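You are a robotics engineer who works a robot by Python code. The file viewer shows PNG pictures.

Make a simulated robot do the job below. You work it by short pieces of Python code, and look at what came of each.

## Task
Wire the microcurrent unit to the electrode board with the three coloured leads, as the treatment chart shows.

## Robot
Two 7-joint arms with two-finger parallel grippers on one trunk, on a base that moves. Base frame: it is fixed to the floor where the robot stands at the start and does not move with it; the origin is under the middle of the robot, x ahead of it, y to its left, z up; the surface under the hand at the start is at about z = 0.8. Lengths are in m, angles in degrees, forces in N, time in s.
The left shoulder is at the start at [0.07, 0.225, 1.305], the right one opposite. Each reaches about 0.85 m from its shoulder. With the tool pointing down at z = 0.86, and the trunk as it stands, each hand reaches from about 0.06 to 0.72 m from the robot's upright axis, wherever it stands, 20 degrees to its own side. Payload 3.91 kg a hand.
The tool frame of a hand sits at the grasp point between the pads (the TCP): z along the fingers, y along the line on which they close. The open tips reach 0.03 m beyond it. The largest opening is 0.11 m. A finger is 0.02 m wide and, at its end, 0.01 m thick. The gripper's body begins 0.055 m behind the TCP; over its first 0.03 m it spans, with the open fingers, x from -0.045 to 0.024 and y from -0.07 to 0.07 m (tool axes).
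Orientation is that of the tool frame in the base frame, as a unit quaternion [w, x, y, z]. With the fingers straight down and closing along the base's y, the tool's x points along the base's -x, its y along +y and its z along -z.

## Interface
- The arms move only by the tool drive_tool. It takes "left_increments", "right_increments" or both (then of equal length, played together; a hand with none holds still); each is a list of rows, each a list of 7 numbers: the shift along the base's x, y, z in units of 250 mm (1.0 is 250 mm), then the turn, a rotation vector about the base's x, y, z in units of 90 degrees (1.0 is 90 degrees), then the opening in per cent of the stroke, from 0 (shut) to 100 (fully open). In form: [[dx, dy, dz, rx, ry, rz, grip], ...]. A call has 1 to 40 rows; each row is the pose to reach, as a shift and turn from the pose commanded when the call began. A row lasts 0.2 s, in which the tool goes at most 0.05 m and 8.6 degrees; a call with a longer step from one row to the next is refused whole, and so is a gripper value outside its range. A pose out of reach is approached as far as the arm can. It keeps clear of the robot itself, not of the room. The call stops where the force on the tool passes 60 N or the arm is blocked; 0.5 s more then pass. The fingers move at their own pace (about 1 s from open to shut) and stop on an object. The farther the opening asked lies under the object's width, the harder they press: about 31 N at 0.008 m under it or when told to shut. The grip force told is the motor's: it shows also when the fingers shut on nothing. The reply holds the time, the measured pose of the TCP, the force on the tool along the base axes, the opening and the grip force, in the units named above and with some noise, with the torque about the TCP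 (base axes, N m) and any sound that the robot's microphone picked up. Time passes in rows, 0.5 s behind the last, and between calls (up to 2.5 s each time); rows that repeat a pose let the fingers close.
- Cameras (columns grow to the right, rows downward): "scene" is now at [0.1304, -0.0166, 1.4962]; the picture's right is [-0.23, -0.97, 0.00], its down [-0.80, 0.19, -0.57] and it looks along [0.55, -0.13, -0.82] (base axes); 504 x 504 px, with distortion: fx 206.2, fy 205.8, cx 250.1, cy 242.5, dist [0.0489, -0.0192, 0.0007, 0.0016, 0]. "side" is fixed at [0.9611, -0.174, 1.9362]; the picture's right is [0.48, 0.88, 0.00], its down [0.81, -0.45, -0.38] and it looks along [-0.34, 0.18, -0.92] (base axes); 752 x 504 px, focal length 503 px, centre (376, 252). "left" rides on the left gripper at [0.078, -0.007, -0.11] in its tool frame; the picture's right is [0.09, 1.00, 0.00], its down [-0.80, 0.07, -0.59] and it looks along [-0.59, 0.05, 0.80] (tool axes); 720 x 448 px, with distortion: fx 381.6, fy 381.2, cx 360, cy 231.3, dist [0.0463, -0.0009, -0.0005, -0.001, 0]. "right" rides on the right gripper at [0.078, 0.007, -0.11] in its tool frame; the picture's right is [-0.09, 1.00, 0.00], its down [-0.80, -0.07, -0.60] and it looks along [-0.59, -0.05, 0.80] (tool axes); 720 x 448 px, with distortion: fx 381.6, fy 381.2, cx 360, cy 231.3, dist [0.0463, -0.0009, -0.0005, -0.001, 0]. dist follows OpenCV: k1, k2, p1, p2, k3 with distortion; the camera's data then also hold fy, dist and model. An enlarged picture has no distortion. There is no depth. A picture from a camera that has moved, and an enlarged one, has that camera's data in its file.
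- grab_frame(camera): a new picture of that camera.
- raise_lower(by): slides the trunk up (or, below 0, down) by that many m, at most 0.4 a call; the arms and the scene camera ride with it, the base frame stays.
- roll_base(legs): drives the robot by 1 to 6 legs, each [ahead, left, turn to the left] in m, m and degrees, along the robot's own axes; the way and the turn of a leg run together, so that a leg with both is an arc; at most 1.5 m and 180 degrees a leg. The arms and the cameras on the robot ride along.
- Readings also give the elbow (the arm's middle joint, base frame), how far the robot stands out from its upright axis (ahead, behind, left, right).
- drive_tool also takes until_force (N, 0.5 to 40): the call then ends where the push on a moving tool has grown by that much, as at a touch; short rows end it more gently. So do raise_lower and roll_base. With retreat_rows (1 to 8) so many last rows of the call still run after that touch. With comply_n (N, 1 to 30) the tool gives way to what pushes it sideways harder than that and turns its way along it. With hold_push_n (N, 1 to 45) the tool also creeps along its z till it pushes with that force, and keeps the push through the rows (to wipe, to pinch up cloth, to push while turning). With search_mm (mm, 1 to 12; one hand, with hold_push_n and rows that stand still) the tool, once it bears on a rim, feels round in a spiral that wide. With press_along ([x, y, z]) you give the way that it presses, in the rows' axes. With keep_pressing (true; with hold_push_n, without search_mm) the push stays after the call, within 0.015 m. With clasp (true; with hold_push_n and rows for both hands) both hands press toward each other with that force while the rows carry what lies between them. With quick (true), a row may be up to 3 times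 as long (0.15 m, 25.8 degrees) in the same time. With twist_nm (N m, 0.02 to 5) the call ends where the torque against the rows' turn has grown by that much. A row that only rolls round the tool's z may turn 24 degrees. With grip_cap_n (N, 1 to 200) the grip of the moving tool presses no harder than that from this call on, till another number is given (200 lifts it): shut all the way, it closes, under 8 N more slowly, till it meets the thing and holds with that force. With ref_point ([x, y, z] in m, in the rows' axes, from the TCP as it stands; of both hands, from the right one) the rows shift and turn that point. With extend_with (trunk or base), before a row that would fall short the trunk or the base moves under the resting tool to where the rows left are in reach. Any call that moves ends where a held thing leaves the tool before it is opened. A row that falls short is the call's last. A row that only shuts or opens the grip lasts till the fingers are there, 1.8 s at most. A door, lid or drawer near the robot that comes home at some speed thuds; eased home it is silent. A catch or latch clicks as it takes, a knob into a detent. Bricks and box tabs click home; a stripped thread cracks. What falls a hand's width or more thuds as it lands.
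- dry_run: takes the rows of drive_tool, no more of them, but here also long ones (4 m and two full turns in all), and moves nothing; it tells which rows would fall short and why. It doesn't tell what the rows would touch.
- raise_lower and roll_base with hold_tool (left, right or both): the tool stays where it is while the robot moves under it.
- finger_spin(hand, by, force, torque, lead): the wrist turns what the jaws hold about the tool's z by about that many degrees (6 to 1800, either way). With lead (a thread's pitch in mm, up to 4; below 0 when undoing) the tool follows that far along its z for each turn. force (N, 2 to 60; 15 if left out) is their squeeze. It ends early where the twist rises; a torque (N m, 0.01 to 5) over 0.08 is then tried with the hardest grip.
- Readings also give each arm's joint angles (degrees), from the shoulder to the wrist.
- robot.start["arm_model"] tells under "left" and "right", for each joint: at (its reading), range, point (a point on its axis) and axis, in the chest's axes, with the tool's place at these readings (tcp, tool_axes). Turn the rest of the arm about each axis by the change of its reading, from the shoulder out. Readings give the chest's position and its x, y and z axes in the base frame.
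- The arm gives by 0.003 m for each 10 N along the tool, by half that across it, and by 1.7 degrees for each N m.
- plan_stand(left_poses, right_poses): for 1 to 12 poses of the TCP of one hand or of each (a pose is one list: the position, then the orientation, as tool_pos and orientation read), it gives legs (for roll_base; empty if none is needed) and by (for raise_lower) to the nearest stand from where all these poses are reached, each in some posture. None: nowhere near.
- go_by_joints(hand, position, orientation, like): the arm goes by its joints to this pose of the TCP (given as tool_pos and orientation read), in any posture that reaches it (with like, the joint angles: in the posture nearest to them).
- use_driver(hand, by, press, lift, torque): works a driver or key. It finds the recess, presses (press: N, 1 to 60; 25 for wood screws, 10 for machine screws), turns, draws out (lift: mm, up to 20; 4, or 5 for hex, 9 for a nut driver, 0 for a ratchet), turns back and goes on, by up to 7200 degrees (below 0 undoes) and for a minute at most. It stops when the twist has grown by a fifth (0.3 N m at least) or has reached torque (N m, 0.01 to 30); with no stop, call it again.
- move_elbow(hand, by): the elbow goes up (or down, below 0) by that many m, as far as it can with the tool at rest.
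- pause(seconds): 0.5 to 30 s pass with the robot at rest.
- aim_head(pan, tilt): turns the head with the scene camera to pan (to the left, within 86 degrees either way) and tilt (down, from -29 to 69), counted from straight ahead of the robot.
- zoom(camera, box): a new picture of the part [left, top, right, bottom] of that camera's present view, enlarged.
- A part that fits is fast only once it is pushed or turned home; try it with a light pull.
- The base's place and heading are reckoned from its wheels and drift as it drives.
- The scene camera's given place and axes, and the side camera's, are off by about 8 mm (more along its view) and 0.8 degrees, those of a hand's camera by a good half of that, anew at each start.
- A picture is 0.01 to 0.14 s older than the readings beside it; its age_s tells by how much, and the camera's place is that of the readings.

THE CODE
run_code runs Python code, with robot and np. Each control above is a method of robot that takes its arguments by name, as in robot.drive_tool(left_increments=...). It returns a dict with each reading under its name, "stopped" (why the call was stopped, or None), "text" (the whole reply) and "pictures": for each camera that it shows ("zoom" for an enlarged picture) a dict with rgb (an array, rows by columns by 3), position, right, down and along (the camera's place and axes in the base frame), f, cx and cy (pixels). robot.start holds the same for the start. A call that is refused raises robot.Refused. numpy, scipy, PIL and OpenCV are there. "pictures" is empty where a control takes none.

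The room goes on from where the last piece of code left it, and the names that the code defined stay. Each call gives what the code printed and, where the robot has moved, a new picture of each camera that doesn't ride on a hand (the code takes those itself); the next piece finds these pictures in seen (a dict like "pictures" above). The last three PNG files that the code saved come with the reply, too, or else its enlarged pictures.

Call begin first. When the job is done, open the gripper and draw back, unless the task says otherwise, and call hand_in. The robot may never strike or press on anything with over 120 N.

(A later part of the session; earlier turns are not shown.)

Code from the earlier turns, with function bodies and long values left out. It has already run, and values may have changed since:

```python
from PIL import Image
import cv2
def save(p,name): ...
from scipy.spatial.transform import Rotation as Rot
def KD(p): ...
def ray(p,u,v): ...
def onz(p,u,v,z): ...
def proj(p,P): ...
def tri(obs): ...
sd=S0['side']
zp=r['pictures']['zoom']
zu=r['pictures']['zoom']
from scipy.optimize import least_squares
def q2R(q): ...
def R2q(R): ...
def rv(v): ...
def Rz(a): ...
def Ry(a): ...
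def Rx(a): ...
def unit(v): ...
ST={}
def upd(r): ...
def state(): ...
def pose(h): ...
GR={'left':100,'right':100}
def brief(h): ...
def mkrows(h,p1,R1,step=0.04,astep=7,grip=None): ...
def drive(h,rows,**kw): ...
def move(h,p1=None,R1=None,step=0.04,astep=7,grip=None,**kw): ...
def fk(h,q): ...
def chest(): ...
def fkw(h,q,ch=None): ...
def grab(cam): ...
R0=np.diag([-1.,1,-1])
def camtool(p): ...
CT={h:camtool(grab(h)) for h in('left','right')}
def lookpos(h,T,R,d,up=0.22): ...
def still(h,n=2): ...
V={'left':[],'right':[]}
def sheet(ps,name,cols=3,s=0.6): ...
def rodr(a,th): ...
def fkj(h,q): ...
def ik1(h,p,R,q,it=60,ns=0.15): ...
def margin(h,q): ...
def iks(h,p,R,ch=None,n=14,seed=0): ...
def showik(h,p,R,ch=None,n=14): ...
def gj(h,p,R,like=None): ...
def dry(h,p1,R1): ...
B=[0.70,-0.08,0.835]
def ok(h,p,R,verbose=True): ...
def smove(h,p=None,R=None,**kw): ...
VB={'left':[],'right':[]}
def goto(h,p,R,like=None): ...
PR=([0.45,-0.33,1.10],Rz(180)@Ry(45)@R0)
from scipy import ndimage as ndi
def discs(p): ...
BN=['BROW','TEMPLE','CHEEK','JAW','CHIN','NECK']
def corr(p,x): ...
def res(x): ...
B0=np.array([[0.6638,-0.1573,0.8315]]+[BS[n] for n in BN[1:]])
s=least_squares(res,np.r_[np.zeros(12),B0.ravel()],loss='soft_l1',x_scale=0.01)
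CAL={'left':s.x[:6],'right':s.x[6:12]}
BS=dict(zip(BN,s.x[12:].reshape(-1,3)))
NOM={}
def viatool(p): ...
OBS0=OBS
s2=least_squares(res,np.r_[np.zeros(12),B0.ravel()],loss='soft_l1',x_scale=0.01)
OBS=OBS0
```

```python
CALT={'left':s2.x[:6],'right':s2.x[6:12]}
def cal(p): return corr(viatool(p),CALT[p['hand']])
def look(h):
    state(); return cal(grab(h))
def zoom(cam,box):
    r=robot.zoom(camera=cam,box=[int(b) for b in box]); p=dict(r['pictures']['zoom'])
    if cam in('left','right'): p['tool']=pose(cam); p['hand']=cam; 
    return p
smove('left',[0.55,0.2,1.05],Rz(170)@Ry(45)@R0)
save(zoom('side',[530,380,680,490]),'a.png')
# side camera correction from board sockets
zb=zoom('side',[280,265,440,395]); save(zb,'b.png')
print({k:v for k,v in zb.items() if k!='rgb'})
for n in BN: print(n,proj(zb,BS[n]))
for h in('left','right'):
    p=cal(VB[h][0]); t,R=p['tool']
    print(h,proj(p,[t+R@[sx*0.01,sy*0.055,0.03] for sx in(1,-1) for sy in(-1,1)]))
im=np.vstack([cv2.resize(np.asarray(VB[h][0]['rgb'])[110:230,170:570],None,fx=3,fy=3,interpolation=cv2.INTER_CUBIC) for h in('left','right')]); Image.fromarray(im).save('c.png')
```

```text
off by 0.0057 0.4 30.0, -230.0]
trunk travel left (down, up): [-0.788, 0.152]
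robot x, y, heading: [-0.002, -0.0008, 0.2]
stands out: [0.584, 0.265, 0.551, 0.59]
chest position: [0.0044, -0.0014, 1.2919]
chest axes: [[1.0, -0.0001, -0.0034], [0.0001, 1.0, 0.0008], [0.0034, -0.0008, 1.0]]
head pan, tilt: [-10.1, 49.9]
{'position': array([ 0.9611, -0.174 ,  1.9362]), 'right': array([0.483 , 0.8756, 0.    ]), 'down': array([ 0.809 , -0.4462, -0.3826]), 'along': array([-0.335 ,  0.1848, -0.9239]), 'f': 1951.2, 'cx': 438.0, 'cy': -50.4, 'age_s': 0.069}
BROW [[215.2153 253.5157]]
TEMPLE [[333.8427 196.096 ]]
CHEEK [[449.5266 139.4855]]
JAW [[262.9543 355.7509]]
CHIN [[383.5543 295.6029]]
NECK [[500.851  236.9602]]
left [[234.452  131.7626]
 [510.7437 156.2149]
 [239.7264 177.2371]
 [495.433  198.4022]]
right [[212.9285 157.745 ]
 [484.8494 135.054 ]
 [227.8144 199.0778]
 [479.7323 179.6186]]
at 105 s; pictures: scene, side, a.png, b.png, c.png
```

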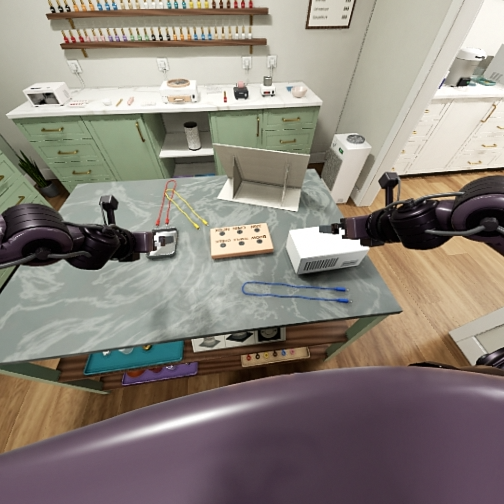

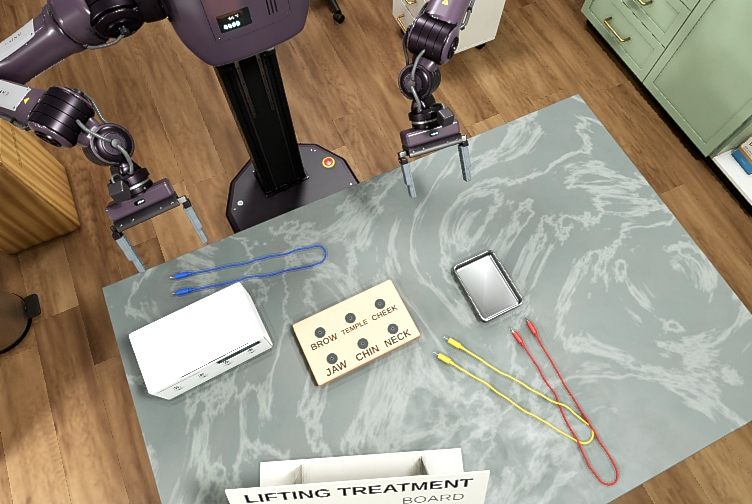

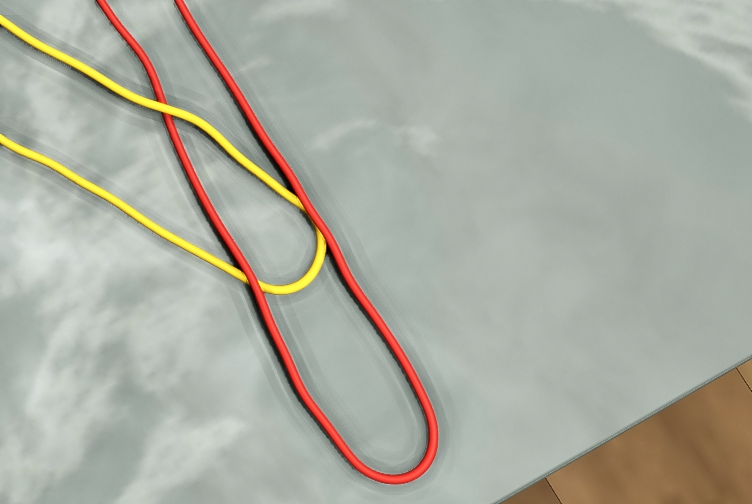

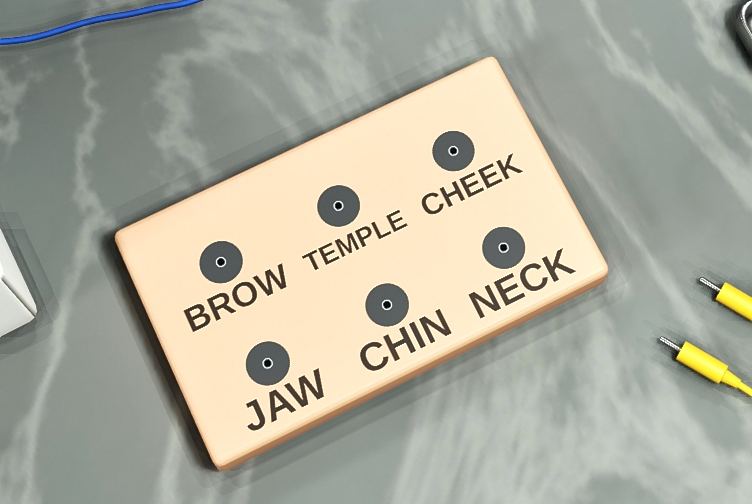

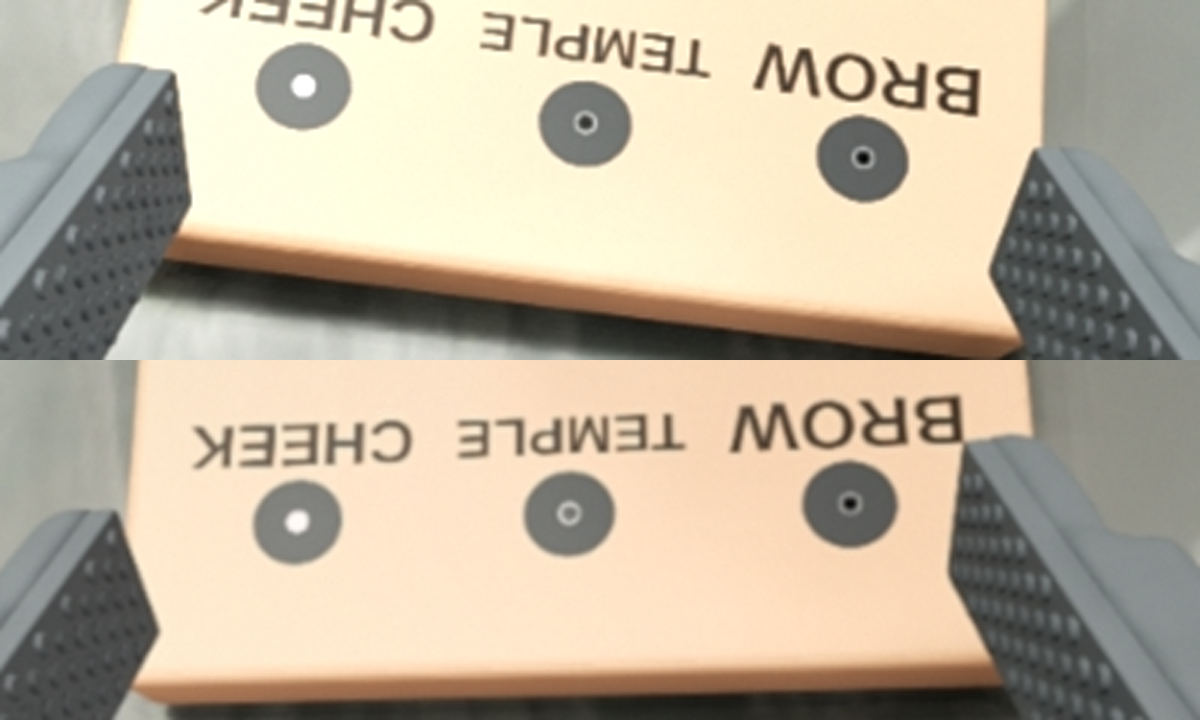

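```python
# side camera correction using the board sockets + table corner
pts=[(zb,BS['BROW'],(220.5,262)),(zb,BS['TEMPLE'],(338.5,205.5)),(zb,BS['CHEEK'],(453,150.5)),(zb,BS['JAW'],(267.5,363.5)),(zb,BS['CHIN'],(386.5,304.5)),(zb,BS['NECK'],(503.5,247))]
def rs(x): return np.r_[np.concatenate([proj(corr(p,x),X)[0]-uv for p,X,uv in pts]),x[:3]/0.008,x[3:]/0.014]
CS=least_squares(rs,np.zeros(6),x_scale=0.01).x; print(CS,rs(CS))
def sidez(box): return corr(zoom('side',box),CS)
zpc=corr(zp,CS)
PL={'YA':((127,201),(155,218),(214,250)),'YB':((72,284),(101,301),(160,334)),'RL':((485,147),(504,174),(543,229)),'RR':((567,95),(583,122),(617,180))}
for k,v in PL.items():
    P=[onz(zpc,*a,0.807) for a in v]; print(k,P,np.linalg.norm(P[0]-P[1]),np.linalg.norm(P[2]-P[1]),np.degrees(np.arctan2(*(P[0]-P[2])[1::-1])))
sdc=corr(sd,CS)
print('tray',[onz(sdc,*a,0.82) for a in [(453,265),(490,249),(524,300),(482,322)]])
print('blue',[onz(sdc,*a,0.807) for a in [(176,276),(186,274),(180,292),(191,290),(326,252)]])
print('red apex',onz(sdc,608,485,0.8),'cross',onz(sdc,562,402,0.8),onz(sdc,580,441,0.8))
zuc=corr(zu,CS)
print('unit bottom',onz(zuc,160,430,0.8),onz(zuc,713,142,0.8))
for z in(0.90,0.91,0.92): print(z,onz(zuc,58,399,z),onz(zuc,662,93,z))
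def Rg(yaw,th): return Rz(yaw+180)@Ry(th)@R0   # fingers lean toward 'yaw' by th, camera on top
for x in(0.005,0.05):
  for z in(1.3,1.15):
    ch=(np.array([x,0.0,z]),np.eye(3)); R=Rg(5,35); print(x,z); showik('left',np.array([0.835,0.25,0.807])-0.03*R[:,2],R,ch,n=6)
```

```text
[-0.0001 -0.0019 -0.0101  0.0045 -0.0023 -0.005 ] [-0.1781 -0.0298 -0.2924  0.1117  0.1971 -0.4712 -0.3618  0.1817  0.511   0.1314  0.1277  0.0444 -0.0132 -0.2371 -1.2682  0.3241 -0.1668 -0.3537]
YA [array([0.8028, 0.0883, 0.807 ]), array([0.8148, 0.0949, 0.807 ]), array([0.8384, 0.1096, 0.807 ])] 0.013669623467099714 0.02783751069926822 -149.01721610474016
YB [array([0.822 , 0.0493, 0.807 ]), array([0.834 , 0.0563, 0.807 ]), array([0.8576, 0.0709, 0.807 ])] 0.013871857730870235 0.027712799034583672 -148.81998847411884
RL [array([0.8564, 0.2358, 0.807 ]), array([0.8701, 0.2362, 0.807 ]), array([0.8977, 0.2372, 0.807 ])] 0.01368568101447782 0.027612136661066263 -178.0368317644846
RR [array([0.8543, 0.2801, 0.807 ]), array([0.8675, 0.2792, 0.807 ]), array([0.8954, 0.2772, 0.807 ])] 0.013200970647179342 0.0279411947978431 175.9929037297862
tray [array([0.666 , 0.1967, 0.82  ]), array([0.6736, 0.2979, 0.82  ]), array([0.8197, 0.2957, 0.82  ]), array([0.817 , 0.1808, 0.82  ])]
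blue [array([ 0.3679, -0.3995,  0.807 ]), array([ 0.3745, -0.3766,  0.807 ]), array([ 0.4109, -0.4051,  0.807 ]), array([ 0.4187, -0.3803,  0.807 ]), array([ 0.4844, -0.0546,  0.807 ])]
red apex [1.2289 0.226  0.8   ] cross [1.0494 0.2424 0.8   ] [1.1327 0.2277 0.8   ]
unit bottom [ 0.6328 -0.5121  0.8   ] [ 0.6325 -0.2648  0.8   ]
0.9 [ 0.6326 -0.5126  0.9   ] [ 0.634  -0.2667  0.9   ]
0.91 [ 0.6358 -0.5093  0.91  ] [ 0.6372 -0.2658  0.91  ]
0.92 [ 0.6389 -0.5061  0.92  ] [ 0.6403 -0.2649  0.92  ]
0.005 1.3
   none
0.005 1.15
   [  70.    4.  -15.   10.  -13.  -44. -157.] m 8 elbow [0.36 0.24 1.07]
   [ 72.  -1.  12.   7.  14. -42. 166.] m 5 elbow [0.36 0.22 1.08]
0.05 1.3
   none
0.05 1.15
   [ 68.  22. -59.  39. -47. -33. -96.] m 37 elbow [0.38 0.32 1.06]
   [ 61. -16.  38.  41.  43. -42. 119.] m 7 elbow [0.38 0.15 1.02]
at 105 s; pictures: none, as the robot has not moved
```

```python
smove('left',[0.42,0.45,1.03],Rg(30,25))
smove('left',[0.27,0.50,1.0],Rg(70,10))
brief('left')
pb=look('left'); save(pb,'a.png')
im=np.asarray(pb['rgb']).copy()
for x in(0,0.2,0.3,0.4):
    for z,c in((0.0,(255,0,0)),(0.2,(0,255,0))):
        uv=proj(pb,[[x,y,z] for y in np.linspace(-0.26,0.26,9)])
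        cv2.polylines(im,[uv.astype(np.int32)],False,c,1)
Image.fromarray(cv2.resize(im,None,fx=1.6,fy=1.6)).save('a.png')
```

```text
off by 0.0076 0.2  of: [130.0, -210.0]
trunk travel left (down, up): [-0.788, 0.152]
robot x, y, heading: [-0.002, -0.0008, 0.2]
stands out: [0.478, 0.265, 0.592, 0.588]
chest position: [0.0035, 0.0009, 1.2915]
chest axes: [[1.0, 0.0, -0.0019], [0.0, 1.0, -0.0008], [0.0019, 0.0008, 1.0]]
head pan, tilt: [-10.1, 49.9]
off by 0.0039 0.2  of: [160.0, -180.0]
trunk travel left (down, up): [-0.788, 0.152]
robot x, y, heading: [-0.002, -0.0008, 0.2]
stands out: [0.478, 0.265, 0.575, 0.588]
chest position: [0.0032, 0.0004, 1.2917]
chest axes: [[1.0, 0.0, -0.0017], [0.0, 1.0, -0.0004], [0.0017, 0.0004, 1.0]]
head pan, tilt: [-10.1, 49.9]
left pos [0.2712, 0.4965, 0.9988] q [-0.05, 0.817, 0.57, 0.071] F [0.3, 0.5, -1.5] w 0.1101 gf 0.1 j [90.4, 112.1, -97.0, 124.0, -83.2, -13.7, -8.7] stop None
at 110 s; pictures: scene, side, a.png
```

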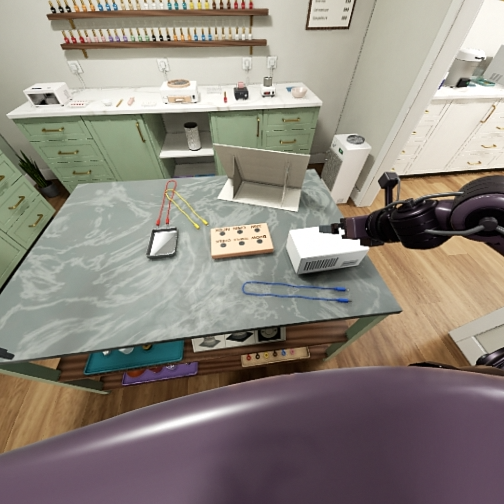

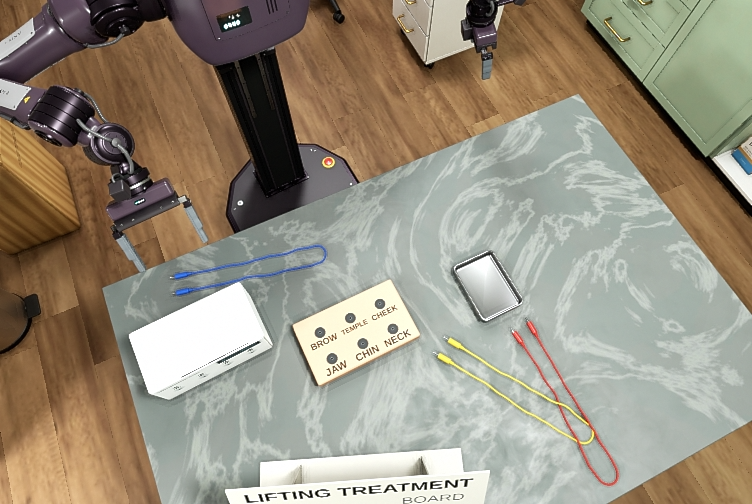

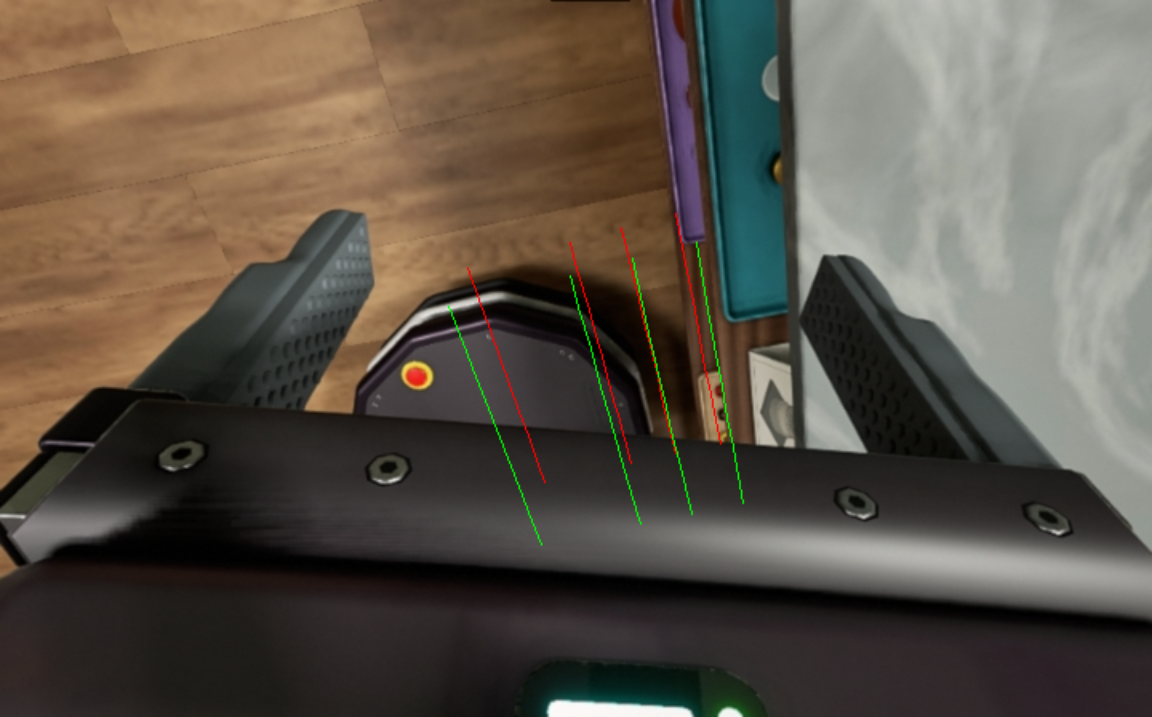

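```python
def move(h,p1=None,R1=None,step=0.04,astep=7,grip=None,**kw):
    for it in range(4):
        rows=mkrows(h,p1,R1,step,astep,grip)
        r=drive(h,rows[:40],**kw)
        if r['stopped']: print('STOP',r['stopped']); break
        if len(rows)<=40: break
    p,R=pose(h)
    e=0 if p1 is None else np.linalg.norm(p-p1); ea=0 if R1 is None else np.degrees(Rot.from_matrix(R1@R.T).magnitude())
    if e>0.008 or ea>1.5: print('off by',round(e,4),round(ea,1))
    return r
def fine(h,p,R,tol=0.0006,n=3):
    for i in range(n):
        a,b=pose(h)
        if np.linalg.norm(a-p)<tol and Rot.from_matrix(R@b.T).magnitude()<0.006: break
        rows=mkrows(h,p,R,0.01,3); drive(h,rows+[rows[-1]])
def roll(legs,**kw):
    r=upd(robot.roll_base(legs=legs,**kw)); print(r['stopped'],ST['robot x, y, heading'],ST['stands out']); return r
def lift(by,**kw):
    r=upd(robot.raise_lower(by=by,**kw)); print(r['stopped'],ST['chest position']); return r
smove('left',[0.45,0.42,1.05],Rg(20,30))
goto('left',[0.56,0.28,1.12],Rg(0,45))
smove('right',[0.48,-0.38,1.18],Rg(0,55))
roll([[0.067,0.05,0]])
lift(-0.13)
brief('left');brief('right')
R=Rg(-4,38); p=np.array([0.84,0.27,0.90]); print(ok('left',p,R)); showik('left',p,R,n=6)
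```

```text
left pos [0.5604, 0.2795, 1.121] q [-0.002, 0.925, 0.001, 0.381] F [-0.3, 0.0, -0.2] w 0.1101 gf 0.2 j [-35.0, 127.7, 23.6, 120.6, -33.8, -20.0, -36.2] stop None
None [0.0701, 0.049, -0.3] [0.589, 0.265, 0.54, 0.573]
None [0.0699, 0.0489, 1.1775]
left pos [0.6274, 0.3282, 0.9898] q [-0.002, 0.924, 0.0, 0.382] F [-0.2, -0.7, 0.7] w 0.1101 gf 0.0 j [-34.9, 127.8, 23.6, 120.6, -33.8, -20.0, -36.1] stop None
right pos [0.5458, -0.3316, 1.051] q [0.001, 0.886, 0.001, 0.463] F [0.5, -0.5, 0.5] w 0.11 gf 0.0 j [-22.3, 63.9, 44.8, 132.1, -67.0, -26.3, -77.5] stop None
NOT IN REACH left hand would fall short: row 3 (row 3: joint 1, 2 at its end (1 is at the shoulder); short by 0.083 m and 2.0 degrees; another posture of the arm reaches the last pose; with extend_with the robot looks for a place from which the rows are in reach)
False
   [ 72.  25. -63.  46. -49. -28. -96.] m 35 elbow [0.4  0.38 1.1 ]
   [ 56. -17.  27.  51.  37. -56. 123.] m 6 elbow [0.39 0.2  1.03]
at 124 s; pictures: scene, side
```

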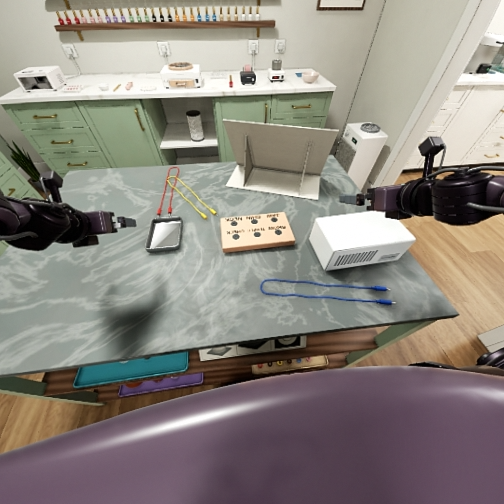

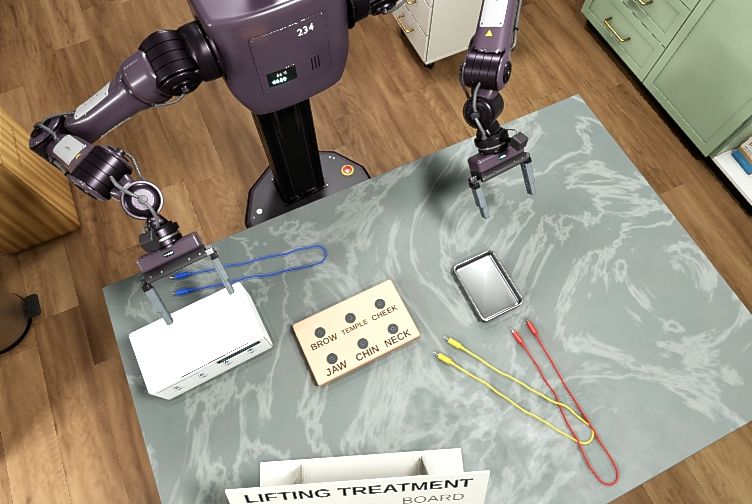

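```python
def goodik(h,p,R,ch=None,seeds=None):
    c,C=ch or chest(); pl=C.T@(np.array(p)-c); Rl=C.T@R; out=[]
    for q0 in seeds or [[70,45,-70,80,-45,-30,j7] for j7 in(-70,60)]+[[45,30,-60,70,-10,-60,j7] for j7 in(-90,60)]:
        q,e=ik1(h,pl,Rl,q0)
        if e<0.002: out.append(q)
    return sorted(out,key=lambda q:-margin(h,q))
def goto(h,p,R,like=None):
    if like is None: like=goodik(h,p,R)[0]
    print('like',np.round(like)); return gj(h,p,R,like)
goto('left',[0.70,0.30,1.03],Rg(0,45))
R=Rg(-4,38); smove('left',[0.84,0.27,0.90],R); brief('left')
p1=look('left'); save(p1,'a.png')
for k in('RL','RR'):
    print(k,proj(p1,[onz(zpc,*a,0.807) for a in PL[k]]))
```

```text
like [ 94.  57. -86. 101. -62. -27. -53.]
left pos [0.6991, 0.3001, 1.0302] q [0.001, 0.924, -0.002, 0.382] F [-0.2, 1.0, -0.1] w 0.1101 gf 0.0 j [93.6, 57.1, -85.6, 102.0, -62.5, -27.0, -52.8] stop None
left pos [0.8413, 0.2713, 0.9005] q [0.012, 0.945, -0.034, 0.326] F [0.6, -0.1, -0.2] w 0.1101 gf 0.0 j [83.7, 26.9, -91.9, 49.9, -46.0, -12.6, -75.6] stop None
RL [[419.6263 196.4927]
 [418.9567 173.7128]
 [417.4763 127.7131]]
RR [[345.6672 199.2979]
 [347.2286 177.1821]
 [350.7489 130.4004]]
at 131 s; pictures: scene, side, a.png
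```

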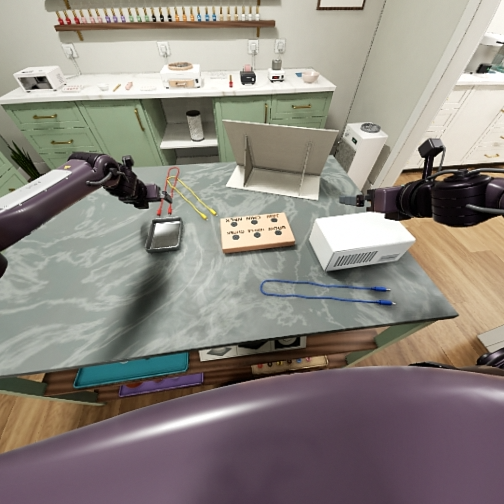

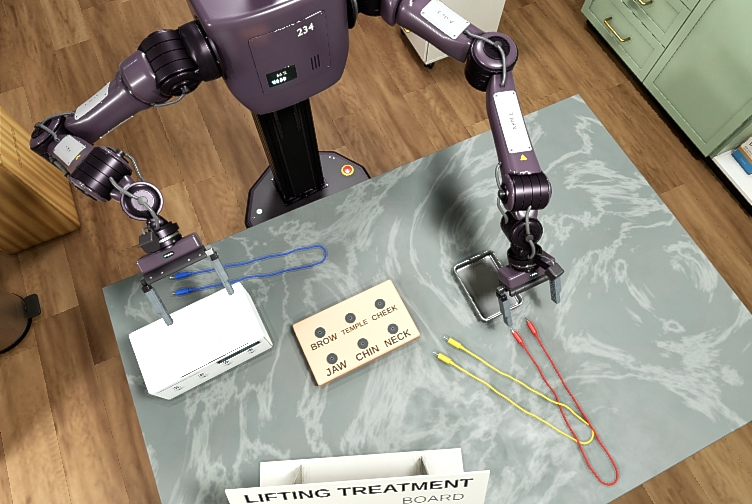

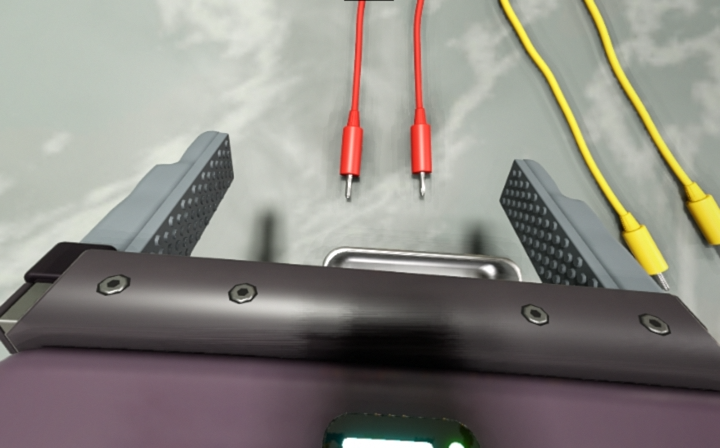

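```python
TZ=0.800
def d2(yaw): return np.array([np.cos(np.radians(yaw)),np.sin(np.radians(yaw)),0])
def tcp_for(corner,R):
    # lowest fingertip corner at 'corner'
    s=-1 if R[2,0]>0 else 1
    return np.array(corner)-0.03*R[:,2]-s*0.01*R[:,0]
def corner(h):
    p,R=pose(h); s=-1 if R[2,0]>0 else 1
    return p+0.03*R[:,2]+s*0.01*R[:,0]
def grip(h,g,n=1,**kw): return drive(h,[[0,0,0,0,0,0,float(g)]]*n,**kw)
def rel(h,d,step=0.02,g=None,hold=0,**kw):
    d=np.array(d,float); n=int(max(1,np.ceil(np.linalg.norm(d)/step))); g=GR[h] if g is None else g
    rows=[[*map(float,d*i/n/0.25),0,0,0,float(g)] for i in range(1,n+1)]
    return drive(h,rows+[rows[-1]]*hold,**kw)
a=onz(p1,350,174,0.807); b=onz(p1,353,127,0.807); print(a,b)
G=(a+b)/2; yaw=np.degrees(np.arctan2(*(b-a)[1::-1])); print(G,yaw)
R=Rg(yaw,36); P=tcp_for([G[0],G[1],TZ+0.02],R)
smove('left',P+[0,0,0.03],R,grip=32)
smove('left',P,R,step=0.015); fine('left',P,R)
p2=look('left'); save(p2,'a.png'); print(corner('left'))
r=rel('left',[0,0,-0.024],step=0.002,until_force=3); print(r['stopped'],corner('left')); brief('left')
save(look('left'),'b.png')
```

```text
[0.8694 0.2776 0.807 ] [0.8974 0.2759 0.807 ]
[0.8834 0.2767 0.807 ] -3.4572331627566206
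[0.8827 0.2749 0.8208]
stopped in row 12 (left hand): the force on the tool changed by as much as was asked; the commanded pose now lies on the row's line, as far along as the tool got [0.8834 0.275  0.7992]
left pos [0.8736, 0.2756, 0.8293] q [0.009, 0.949, -0.026, 0.313] F [0.3, 0.5, 1.9] w 0.0351 gf 0.2 j [79.2, 4.0, -124.3, 11.7, -32.4, 17.2, -60.7] stop stopped in row 12 (left hand): the force on the tool changed by as much as was asked; the commanded pose now lies on the row's line, as far along as the tool got
at 140 s; pictures: scene, side, a.png, b.png
```

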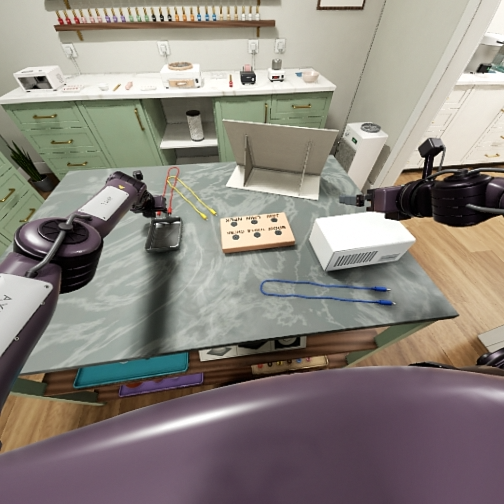

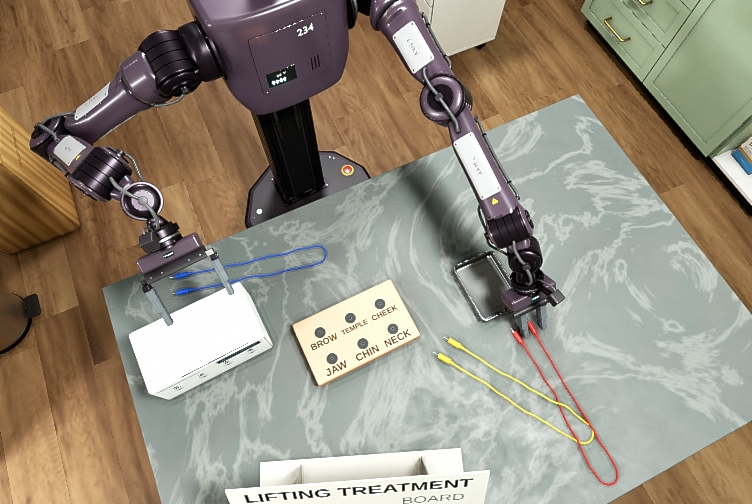

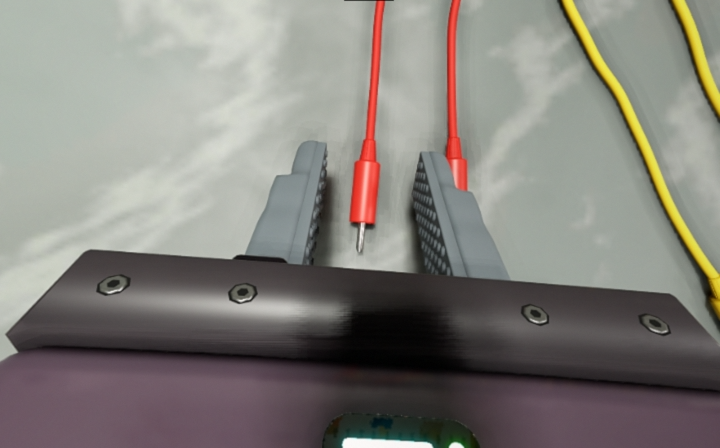

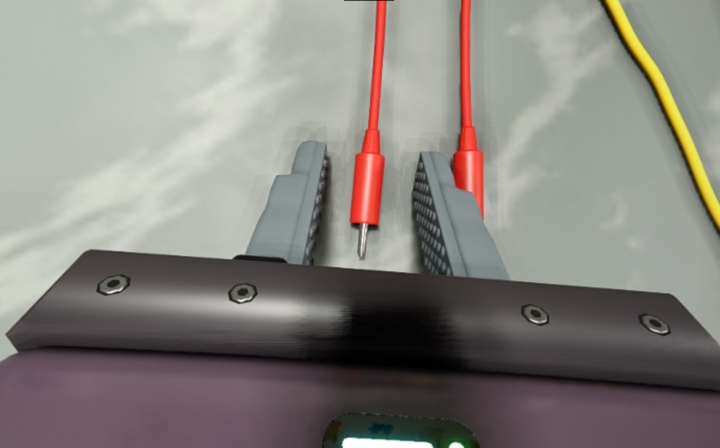

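```python
rel('left',[0,0,0.0013]); grip('left',0); brief('left')
rel('left',[0,0,0.05],step=0.015); brief('left')
save(look('left'),'a.png')
R=Rg(-22,36); P=tcp_for([0.80,0.47,TZ+0.05],R)
smove('left',P,R,step=0.025)
smove('left',P-[0,0,0.046],R,step=0.015); print(corner('left')); brief('left')
save(look('left'),'b.png')
```

```text
left pos [0.8732, 0.2766, 0.8324] q [0.007, 0.95, -0.026, 0.31] F [0.0, 0.6, 0.1] w 0.0105 gf 31.1 j [80.0, 5.0, -123.6, 13.5, -33.0, 16.2, -61.1] stop None
left pos [0.8705, 0.2777, 0.8814] q [0.009, 0.95, -0.028, 0.311] F [0.9, 0.1, -0.5] w 0.0105 gf 31.0 j [88.7, 13.6, -118.0, 30.7, -38.6, 8.7, -62.3] stop None
[0.8002 0.4707 0.8039]
left pos [0.7913, 0.4742, 0.834] q [0.058, 0.934, -0.18, 0.304] F [0.3, 0.5, 0.1] w 0.0104 gf 31.1 j [86.1, 41.2, -121.6, 41.1, -23.9, 27.4, -88.2] stop None
at 150 s; pictures: scene, side, a.png, b.png
```

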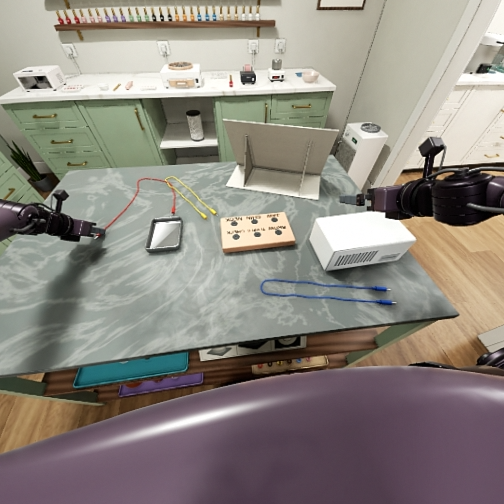

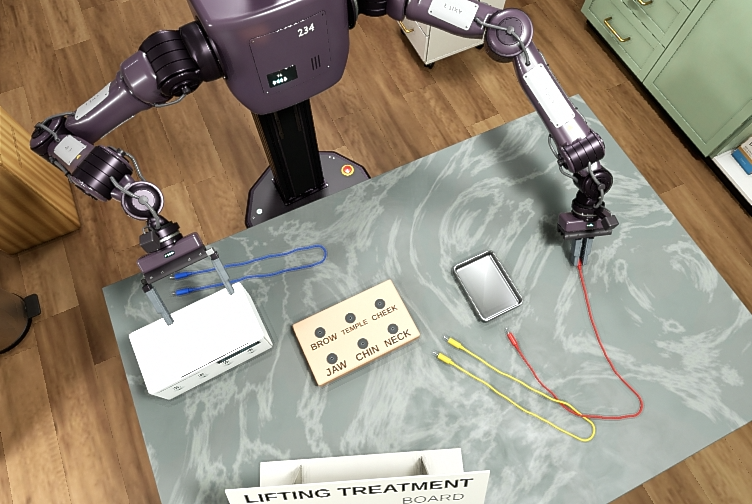

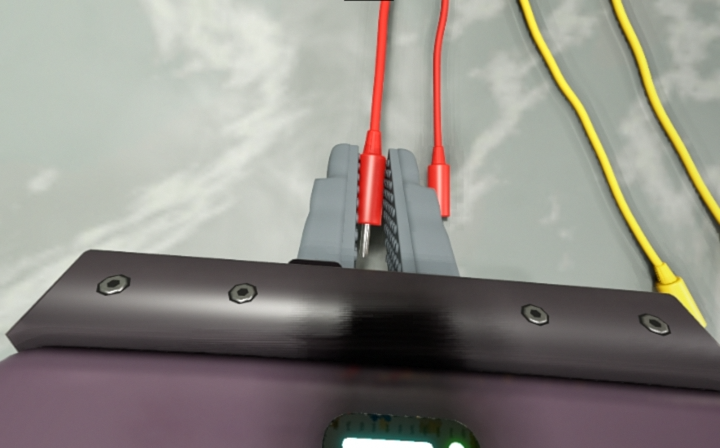

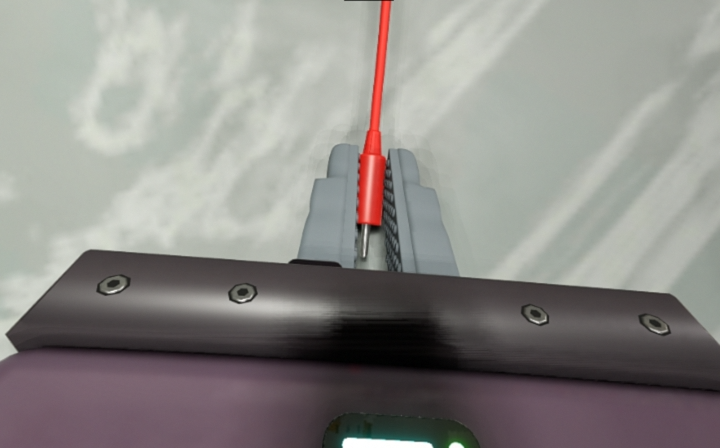

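```python
save(zoom('side',[520,365,650,452]),'a.png')
```

```text
at 151 s; pictures: a.png
```

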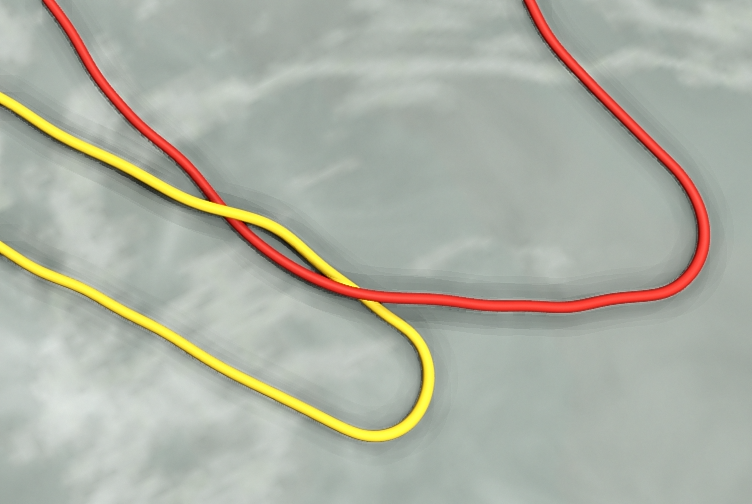

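```python
def ortho(p,c,half=0.08,res=0.0004,z=0.8065):
    n=int(2*half/res); g=(np.arange(n)-n/2+.5)*res
    X,Y=np.meshgrid(c[0]+g,c[1]+g,indexing='ij')
    uv=proj(p,np.stack([X.ravel(),Y.ravel(),np.full(X.size,z)],1)).reshape(n,n,2).astype(np.float32)
    return cv2.remap(np.asarray(p['rgb']).astype(np.uint8),uv[...,0],uv[...,1],cv2.INTER_CUBIC),X,Y
def cmask(im,col):
    f=im.astype(np.float32); r,g,b=f[...,0],f[...,1],f[...,2]
    if col=='red': return (r-np.maximum(g,b)>45)&(g<0.72*r)
    if col=='yellow': return (np.minimum(r,g)-b>55)&(g>0.7*r)
    if col=='blue': return (b-r>50)&(b-g>25)
def findplugs(p,col,c,half=0.08,z=0.8065,res=0.0004):
    im,X,Y=ortho(p,c,half,res,z); m=ndi.binary_fill_holes(ndi.binary_closing(cmask(im,col),iterations=2)) if half<0.1 else ndi.binary_closing(cmask(im,col),iterations=2)
    k=int(0.0098/res)|1
    o=cv2.morphologyEx(m.astype(np.uint8),cv2.MORPH_OPEN,cv2.getStructuringElement(cv2.MORPH_ELLIPSE,(k,k)))
    lab,n=ndi.label(o); out=[]; M=np.stack([X[m],Y[m]],1)
    for i in range(1,n+1):
        P=np.stack([X[lab==i],Y[lab==i]],1)
        if len(P)*res*res<0.00018: continue
        c0=P.mean(0); w,v=np.linalg.eigh(np.cov(P.T)); a=v[:,1]
        s=(M-c0)@a; t=(M-c0)@[-a[1],a[0]]; nb=np.abs(t)<0.006
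        if (nb&(s>0.017)&(s<0.03)).sum()>(nb&(s<-0.017)&(s>-0.03)).sum(): a=-a; s=-s
        sp=(P-c0)@a; front=c0+a*np.percentile(sp,99.8)
        out.append(dict(c=np.r_[c0,z],front=np.r_[front,z],yaw=float(np.degrees(np.arctan2(a[1],a[0]))),L=float(np.ptp(sp)),W=float(np.ptp((P-c0)@[-a[1],a[0]]))))
    return sorted(out,key=lambda d:np.linalg.norm(d['c'][:2]-np.array(c[:2])))
def release(h,g=32,up=0.06):
    r=rel(h,[0,0,-0.008],step=0.002,until_force=2); print('down',bool(r['stopped']),corner(h))
    rel(h,[0,0,0.0008]); grip(h,g); rel(h,[0,0,up],step=0.02)
release('left',up=0.09)
R=Rg(31,36); P=tcp_for([0.8266,0.102,TZ+0.06],R)
showik('left',P-[0,0,0.06],R,n=6)
smove('left',[0.78,0.28,0.95],Rg(5,36))
smove('left',P,R); brief('left')
p1=look('left'); save(p1,'a.png'); print(findplugs(p1,'yellow',[0.8266,0.102]))
```

```text
down True [0.8008 0.4705 0.8012]
   [  66.  -14.  -46.   15.   -6.  -62. -104.] m 9 elbow [0.41 0.19 1.07]
left pos [0.8187, 0.0973, 0.8861] q [-0.083, 0.916, 0.254, 0.299] F [-0.1, -0.1, 0.1] w 0.0353 gf 0.1 j [69.1, -7.4, -49.6, 28.9, -30.3, -69.6, -83.2] stop None
[{'c': array([0.8279, 0.1022, 0.8065]), 'front': array([0.8142, 0.0945, 0.8065]), 'yaw': -150.80269540969994, 'L': 0.0323297119738045, 'W': 0.01260117903227264}]
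at 162 s; pictures: scene, side, a.png
```

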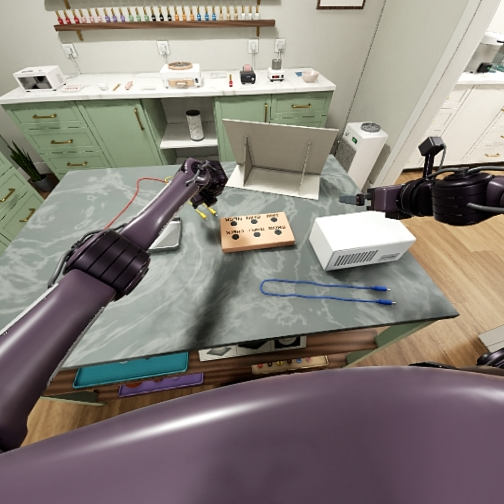

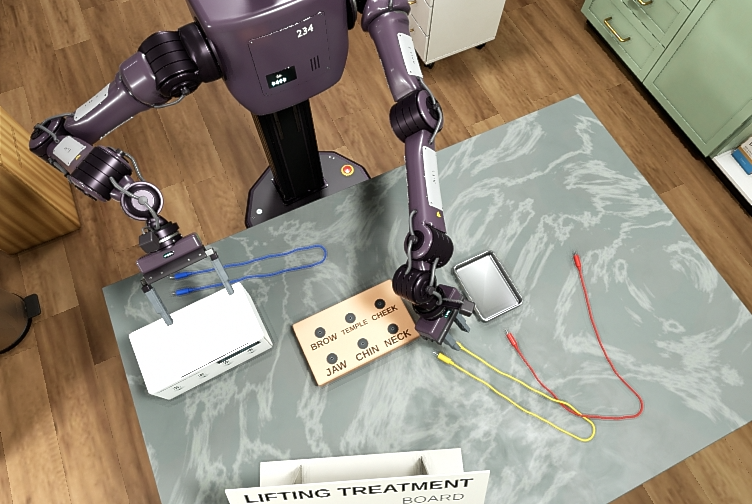

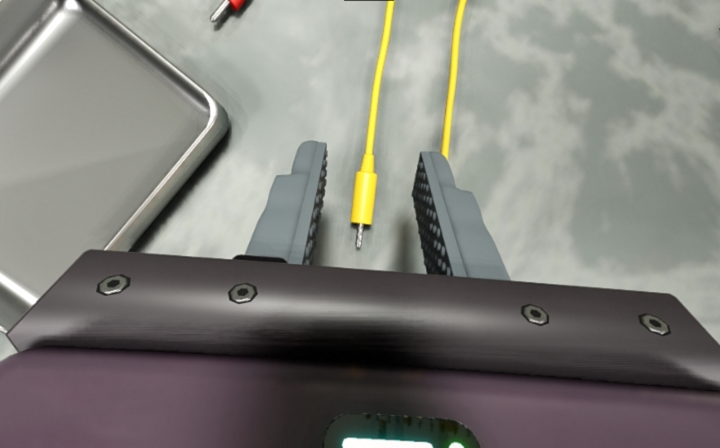

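```python
def descend_grip(h,P,R):
    # P: TCP pose with the fingertip corner at the table
    smove(h,P+[0,0,0.012],R,step=0.004,until_force=5); fine(h,P+[0,0,0.012],R)
    r=rel(h,[0,0,-0.017],step=0.002,until_force=2.5); c=corner(h); print('touch',bool(r['stopped']),c)
    if c[2]>TZ+0.0045: raise RuntimeError('high touch')
    rel(h,[0,0,0.001]); grip(h,0); print('grip',ST[h+'_grip_width'],ST[h+'_gripper_force'])
R=Rg(29.5,36); P=tcp_for([0.827,0.1017,TZ],R)
descend_grip('left',P,R)
rel('left',[0,0,0.09],step=0.015)
R=Rg(5,36); smove('left',tcp_for([0.81,0.22,TZ+0.10],R),R,step=0.02)
R=Rg(-25,36); smove('left',tcp_for([0.83,0.37,TZ+0.08],R),R,step=0.02)
smove('left',tcp_for([0.83,0.37,TZ+0.005],R),R,step=0.015)
save(zoom('side',[490,280,700,460]),'a.png')
```

```text
touch True [0.826  0.1013 0.7999]
grip 0.0103 30.8
at 182 s; pictures: scene, side, a.png
```

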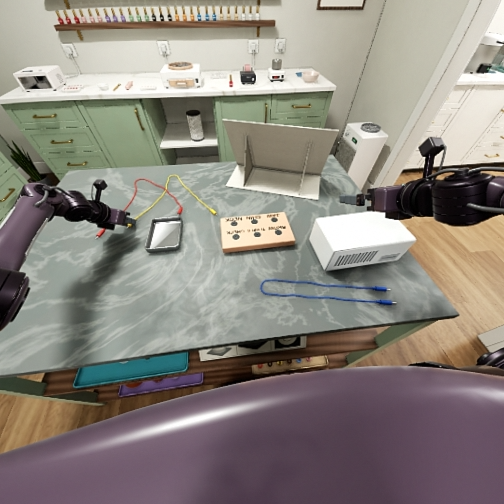

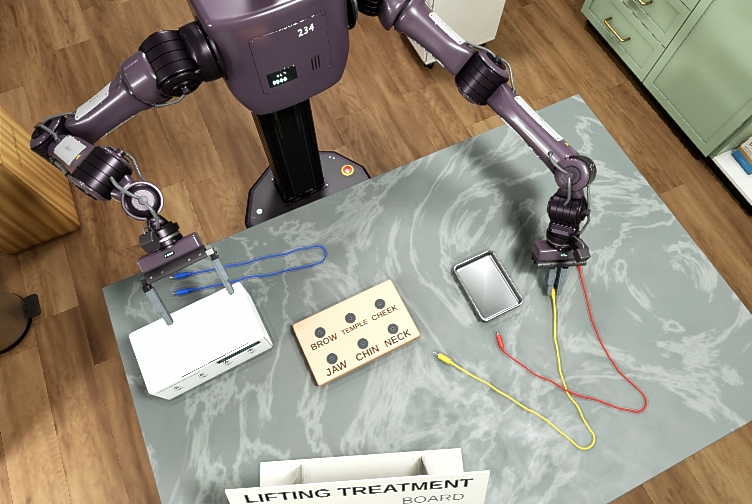

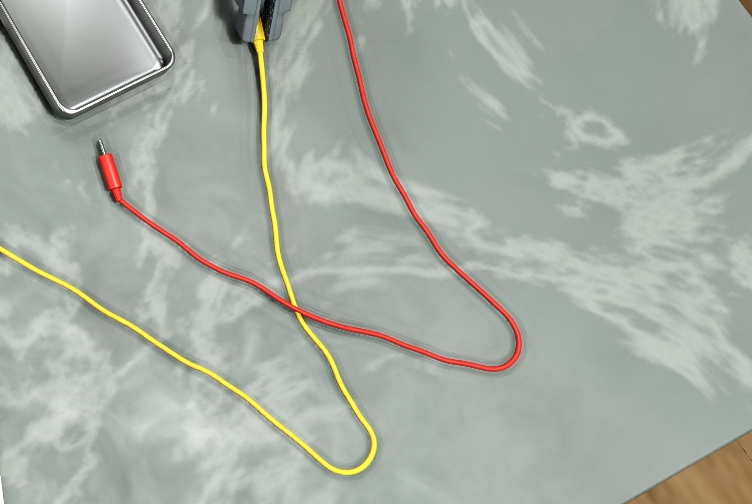

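```python
release('left',up=0.10)
def onx(p,u,v,x):
    o,d=ray(p,u,v); return o+d*(x-o[0])/d[0]
US=[onx(zuc,u,v,0.6335) for u,v in[(214,374),(347,306),(477,240),(604,176)]]; print(US)
def Rins(th,roll=0,case='A',a=np.array([-1.,0,0])):
    # plug axis a (horizontal); fingers lean toward the pin by th; roll about the axis
    yaw=np.degrees(np.arctan2(a[1],a[0])); R=Rg(yaw,th)
    if case=='A2': R=R@Rz(180)
    return rv(a*np.radians(roll))@R
for h,bxs in(('right',(0.45,0.55)),('left',(0.7,0.8))):
  for bx in bxs:
    ch=(np.array([bx,-0.89,1.22]),Rz(90))
    for th,ro in((25,0),(30,-20)):
      for k in(0,3):
        R=Rins(th,ro); P=US[k]+[0.035,0,0]-0.03*R[:,2]
        s=goodik(h,P,R,ch)
        print(h,bx,th,ro,k,np.round(R[:,2],2),[(np.round(q),round(margin(h,q)),np.round(fkw(h,q,ch)[2][[3,4]],2).tolist()) for q in s[:1]])
```

```text
down True [0.8311 0.3693 0.8015]
[array([ 0.6335, -0.4747,  0.838 ]), array([ 0.6335, -0.4187,  0.837 ]), array([ 0.6335, -0.3629,  0.8355]), array([ 0.6335, -0.3074,  0.8333])]
right 0.45 25 0 0 [-0.42  0.   -0.91] [(array([  76.,   69.,  -95.,  108.,  -59.,    9., -142.]), 25, [[0.95, -0.7, 1.19], [0.78, -0.48, 1.11]])]
right 0.45 25 0 3 [-0.42  0.   -0.91] [(array([  91.,   38., -118.,   66.,  -51.,   33., -145.]), 27, [[0.85, -0.58, 1.22], [0.76, -0.33, 1.1]])]
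right 0.45 30 -20 0 [-0.5   0.3  -0.81] [(array([  50.,   83.,  -78.,  120.,  -37.,    0., -157.]), 15, [[0.97, -0.78, 1.19], [0.82, -0.56, 1.08]])]
right 0.45 30 -20 3 [-0.5   0.3  -0.81] [(array([  83.,   56., -108.,   85.,  -34.,   15., -152.]), 20, [[0.91, -0.64, 1.19], [0.8, -0.41, 1.08]])]
right 0.55 25 0 0 [-0.42  0.   -0.91] [(array([  76.,   56.,  -95.,  111.,  -57.,    2., -128.]), 27, [[1.01, -0.64, 1.17], [0.79, -0.48, 1.11]])]
right 0.55 25 0 3 [-0.42  0.   -0.91] [(array([  88.,   30., -112.,   68.,  -51.,   26., -136.]), 33, [[0.91, -0.56, 1.2], [0.77, -0.33, 1.1]])]
right 0.55 30 -20 0 [-0.5   0.3  -0.81] [(array([  58.,   68.,  -86.,  123.,  -37.,  -14., -147.]), 21, [[1.05, -0.71, 1.15], [0.83, -0.55, 1.07]])]
right 0.55 30 -20 3 [-0.5   0.3  -0.81] [(array([  81.,   46., -105.,   88.,  -35.,    6., -144.]), 28, [[0.98, -0.61, 1.18], [0.81, -0.4, 1.07]])]
left 0.7 25 0 0 [-0.42  0.   -0.91] [(array([ 101.,  -14., -127.,   81.,  -78.,   18.,   89.]), 6, [[0.56, -0.54, 1.27], [0.79, -0.5, 1.1]])]
left 0.7 25 0 3 [-0.42  0.   -0.91] [(array([  50.,  -15.,  -27.,   41.,  -38., -107.,  -25.]), 8, [[0.56, -0.59, 1.05], [0.69, -0.34, 1.04]])]
left 0.7 30 -20 0 [-0.5   0.3  -0.81] [(array([ 101.,  -21., -129.,   88.,  -83.,    3.,  110.]), 1, [[0.6, -0.55, 1.26], [0.81, -0.57, 1.08]])]
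left 0.7 30 -20 3 [-0.5   0.3  -0.81] [(array([  44.,   -3.,  -59.,   64.,    7., -104.,  -44.]), 11, [[0.51, -0.61, 1.01], [0.72, -0.42, 1.0]])]
left 0.8 25 0 0 [-0.42  0.   -0.91] [(array([ 104.,    3., -130.,   97.,  -75.,   10.,   88.]), 9, [[0.57, -0.53, 1.28], [0.79, -0.49, 1.1]])]
left 0.8 25 0 3 [-0.42  0.   -0.91] [(array([  40.,    1.,  -36.,   64.,    4., -110.,  -67.]), 5, [[0.58, -0.62, 1.0], [0.73, -0.37, 1.02]])]
left 0.8 30 -20 0 [-0.5   0.3  -0.81] [(array([ 104.,   -5., -133.,  105.,  -78.,   -5.,  112.]), 6, [[0.62, -0.53, 1.28], [0.82, -0.56, 1.08]])]
left 0.8 30 -20 3 [-0.5   0.3  -0.81] [(array([  38.,   12.,  -53.,   79.,    6., -103.,  -49.]), 12, [[0.53, -0.63, 0.99], [0.73, -0.43, 1.0]])]
at 186 s; pictures: scene, side
```

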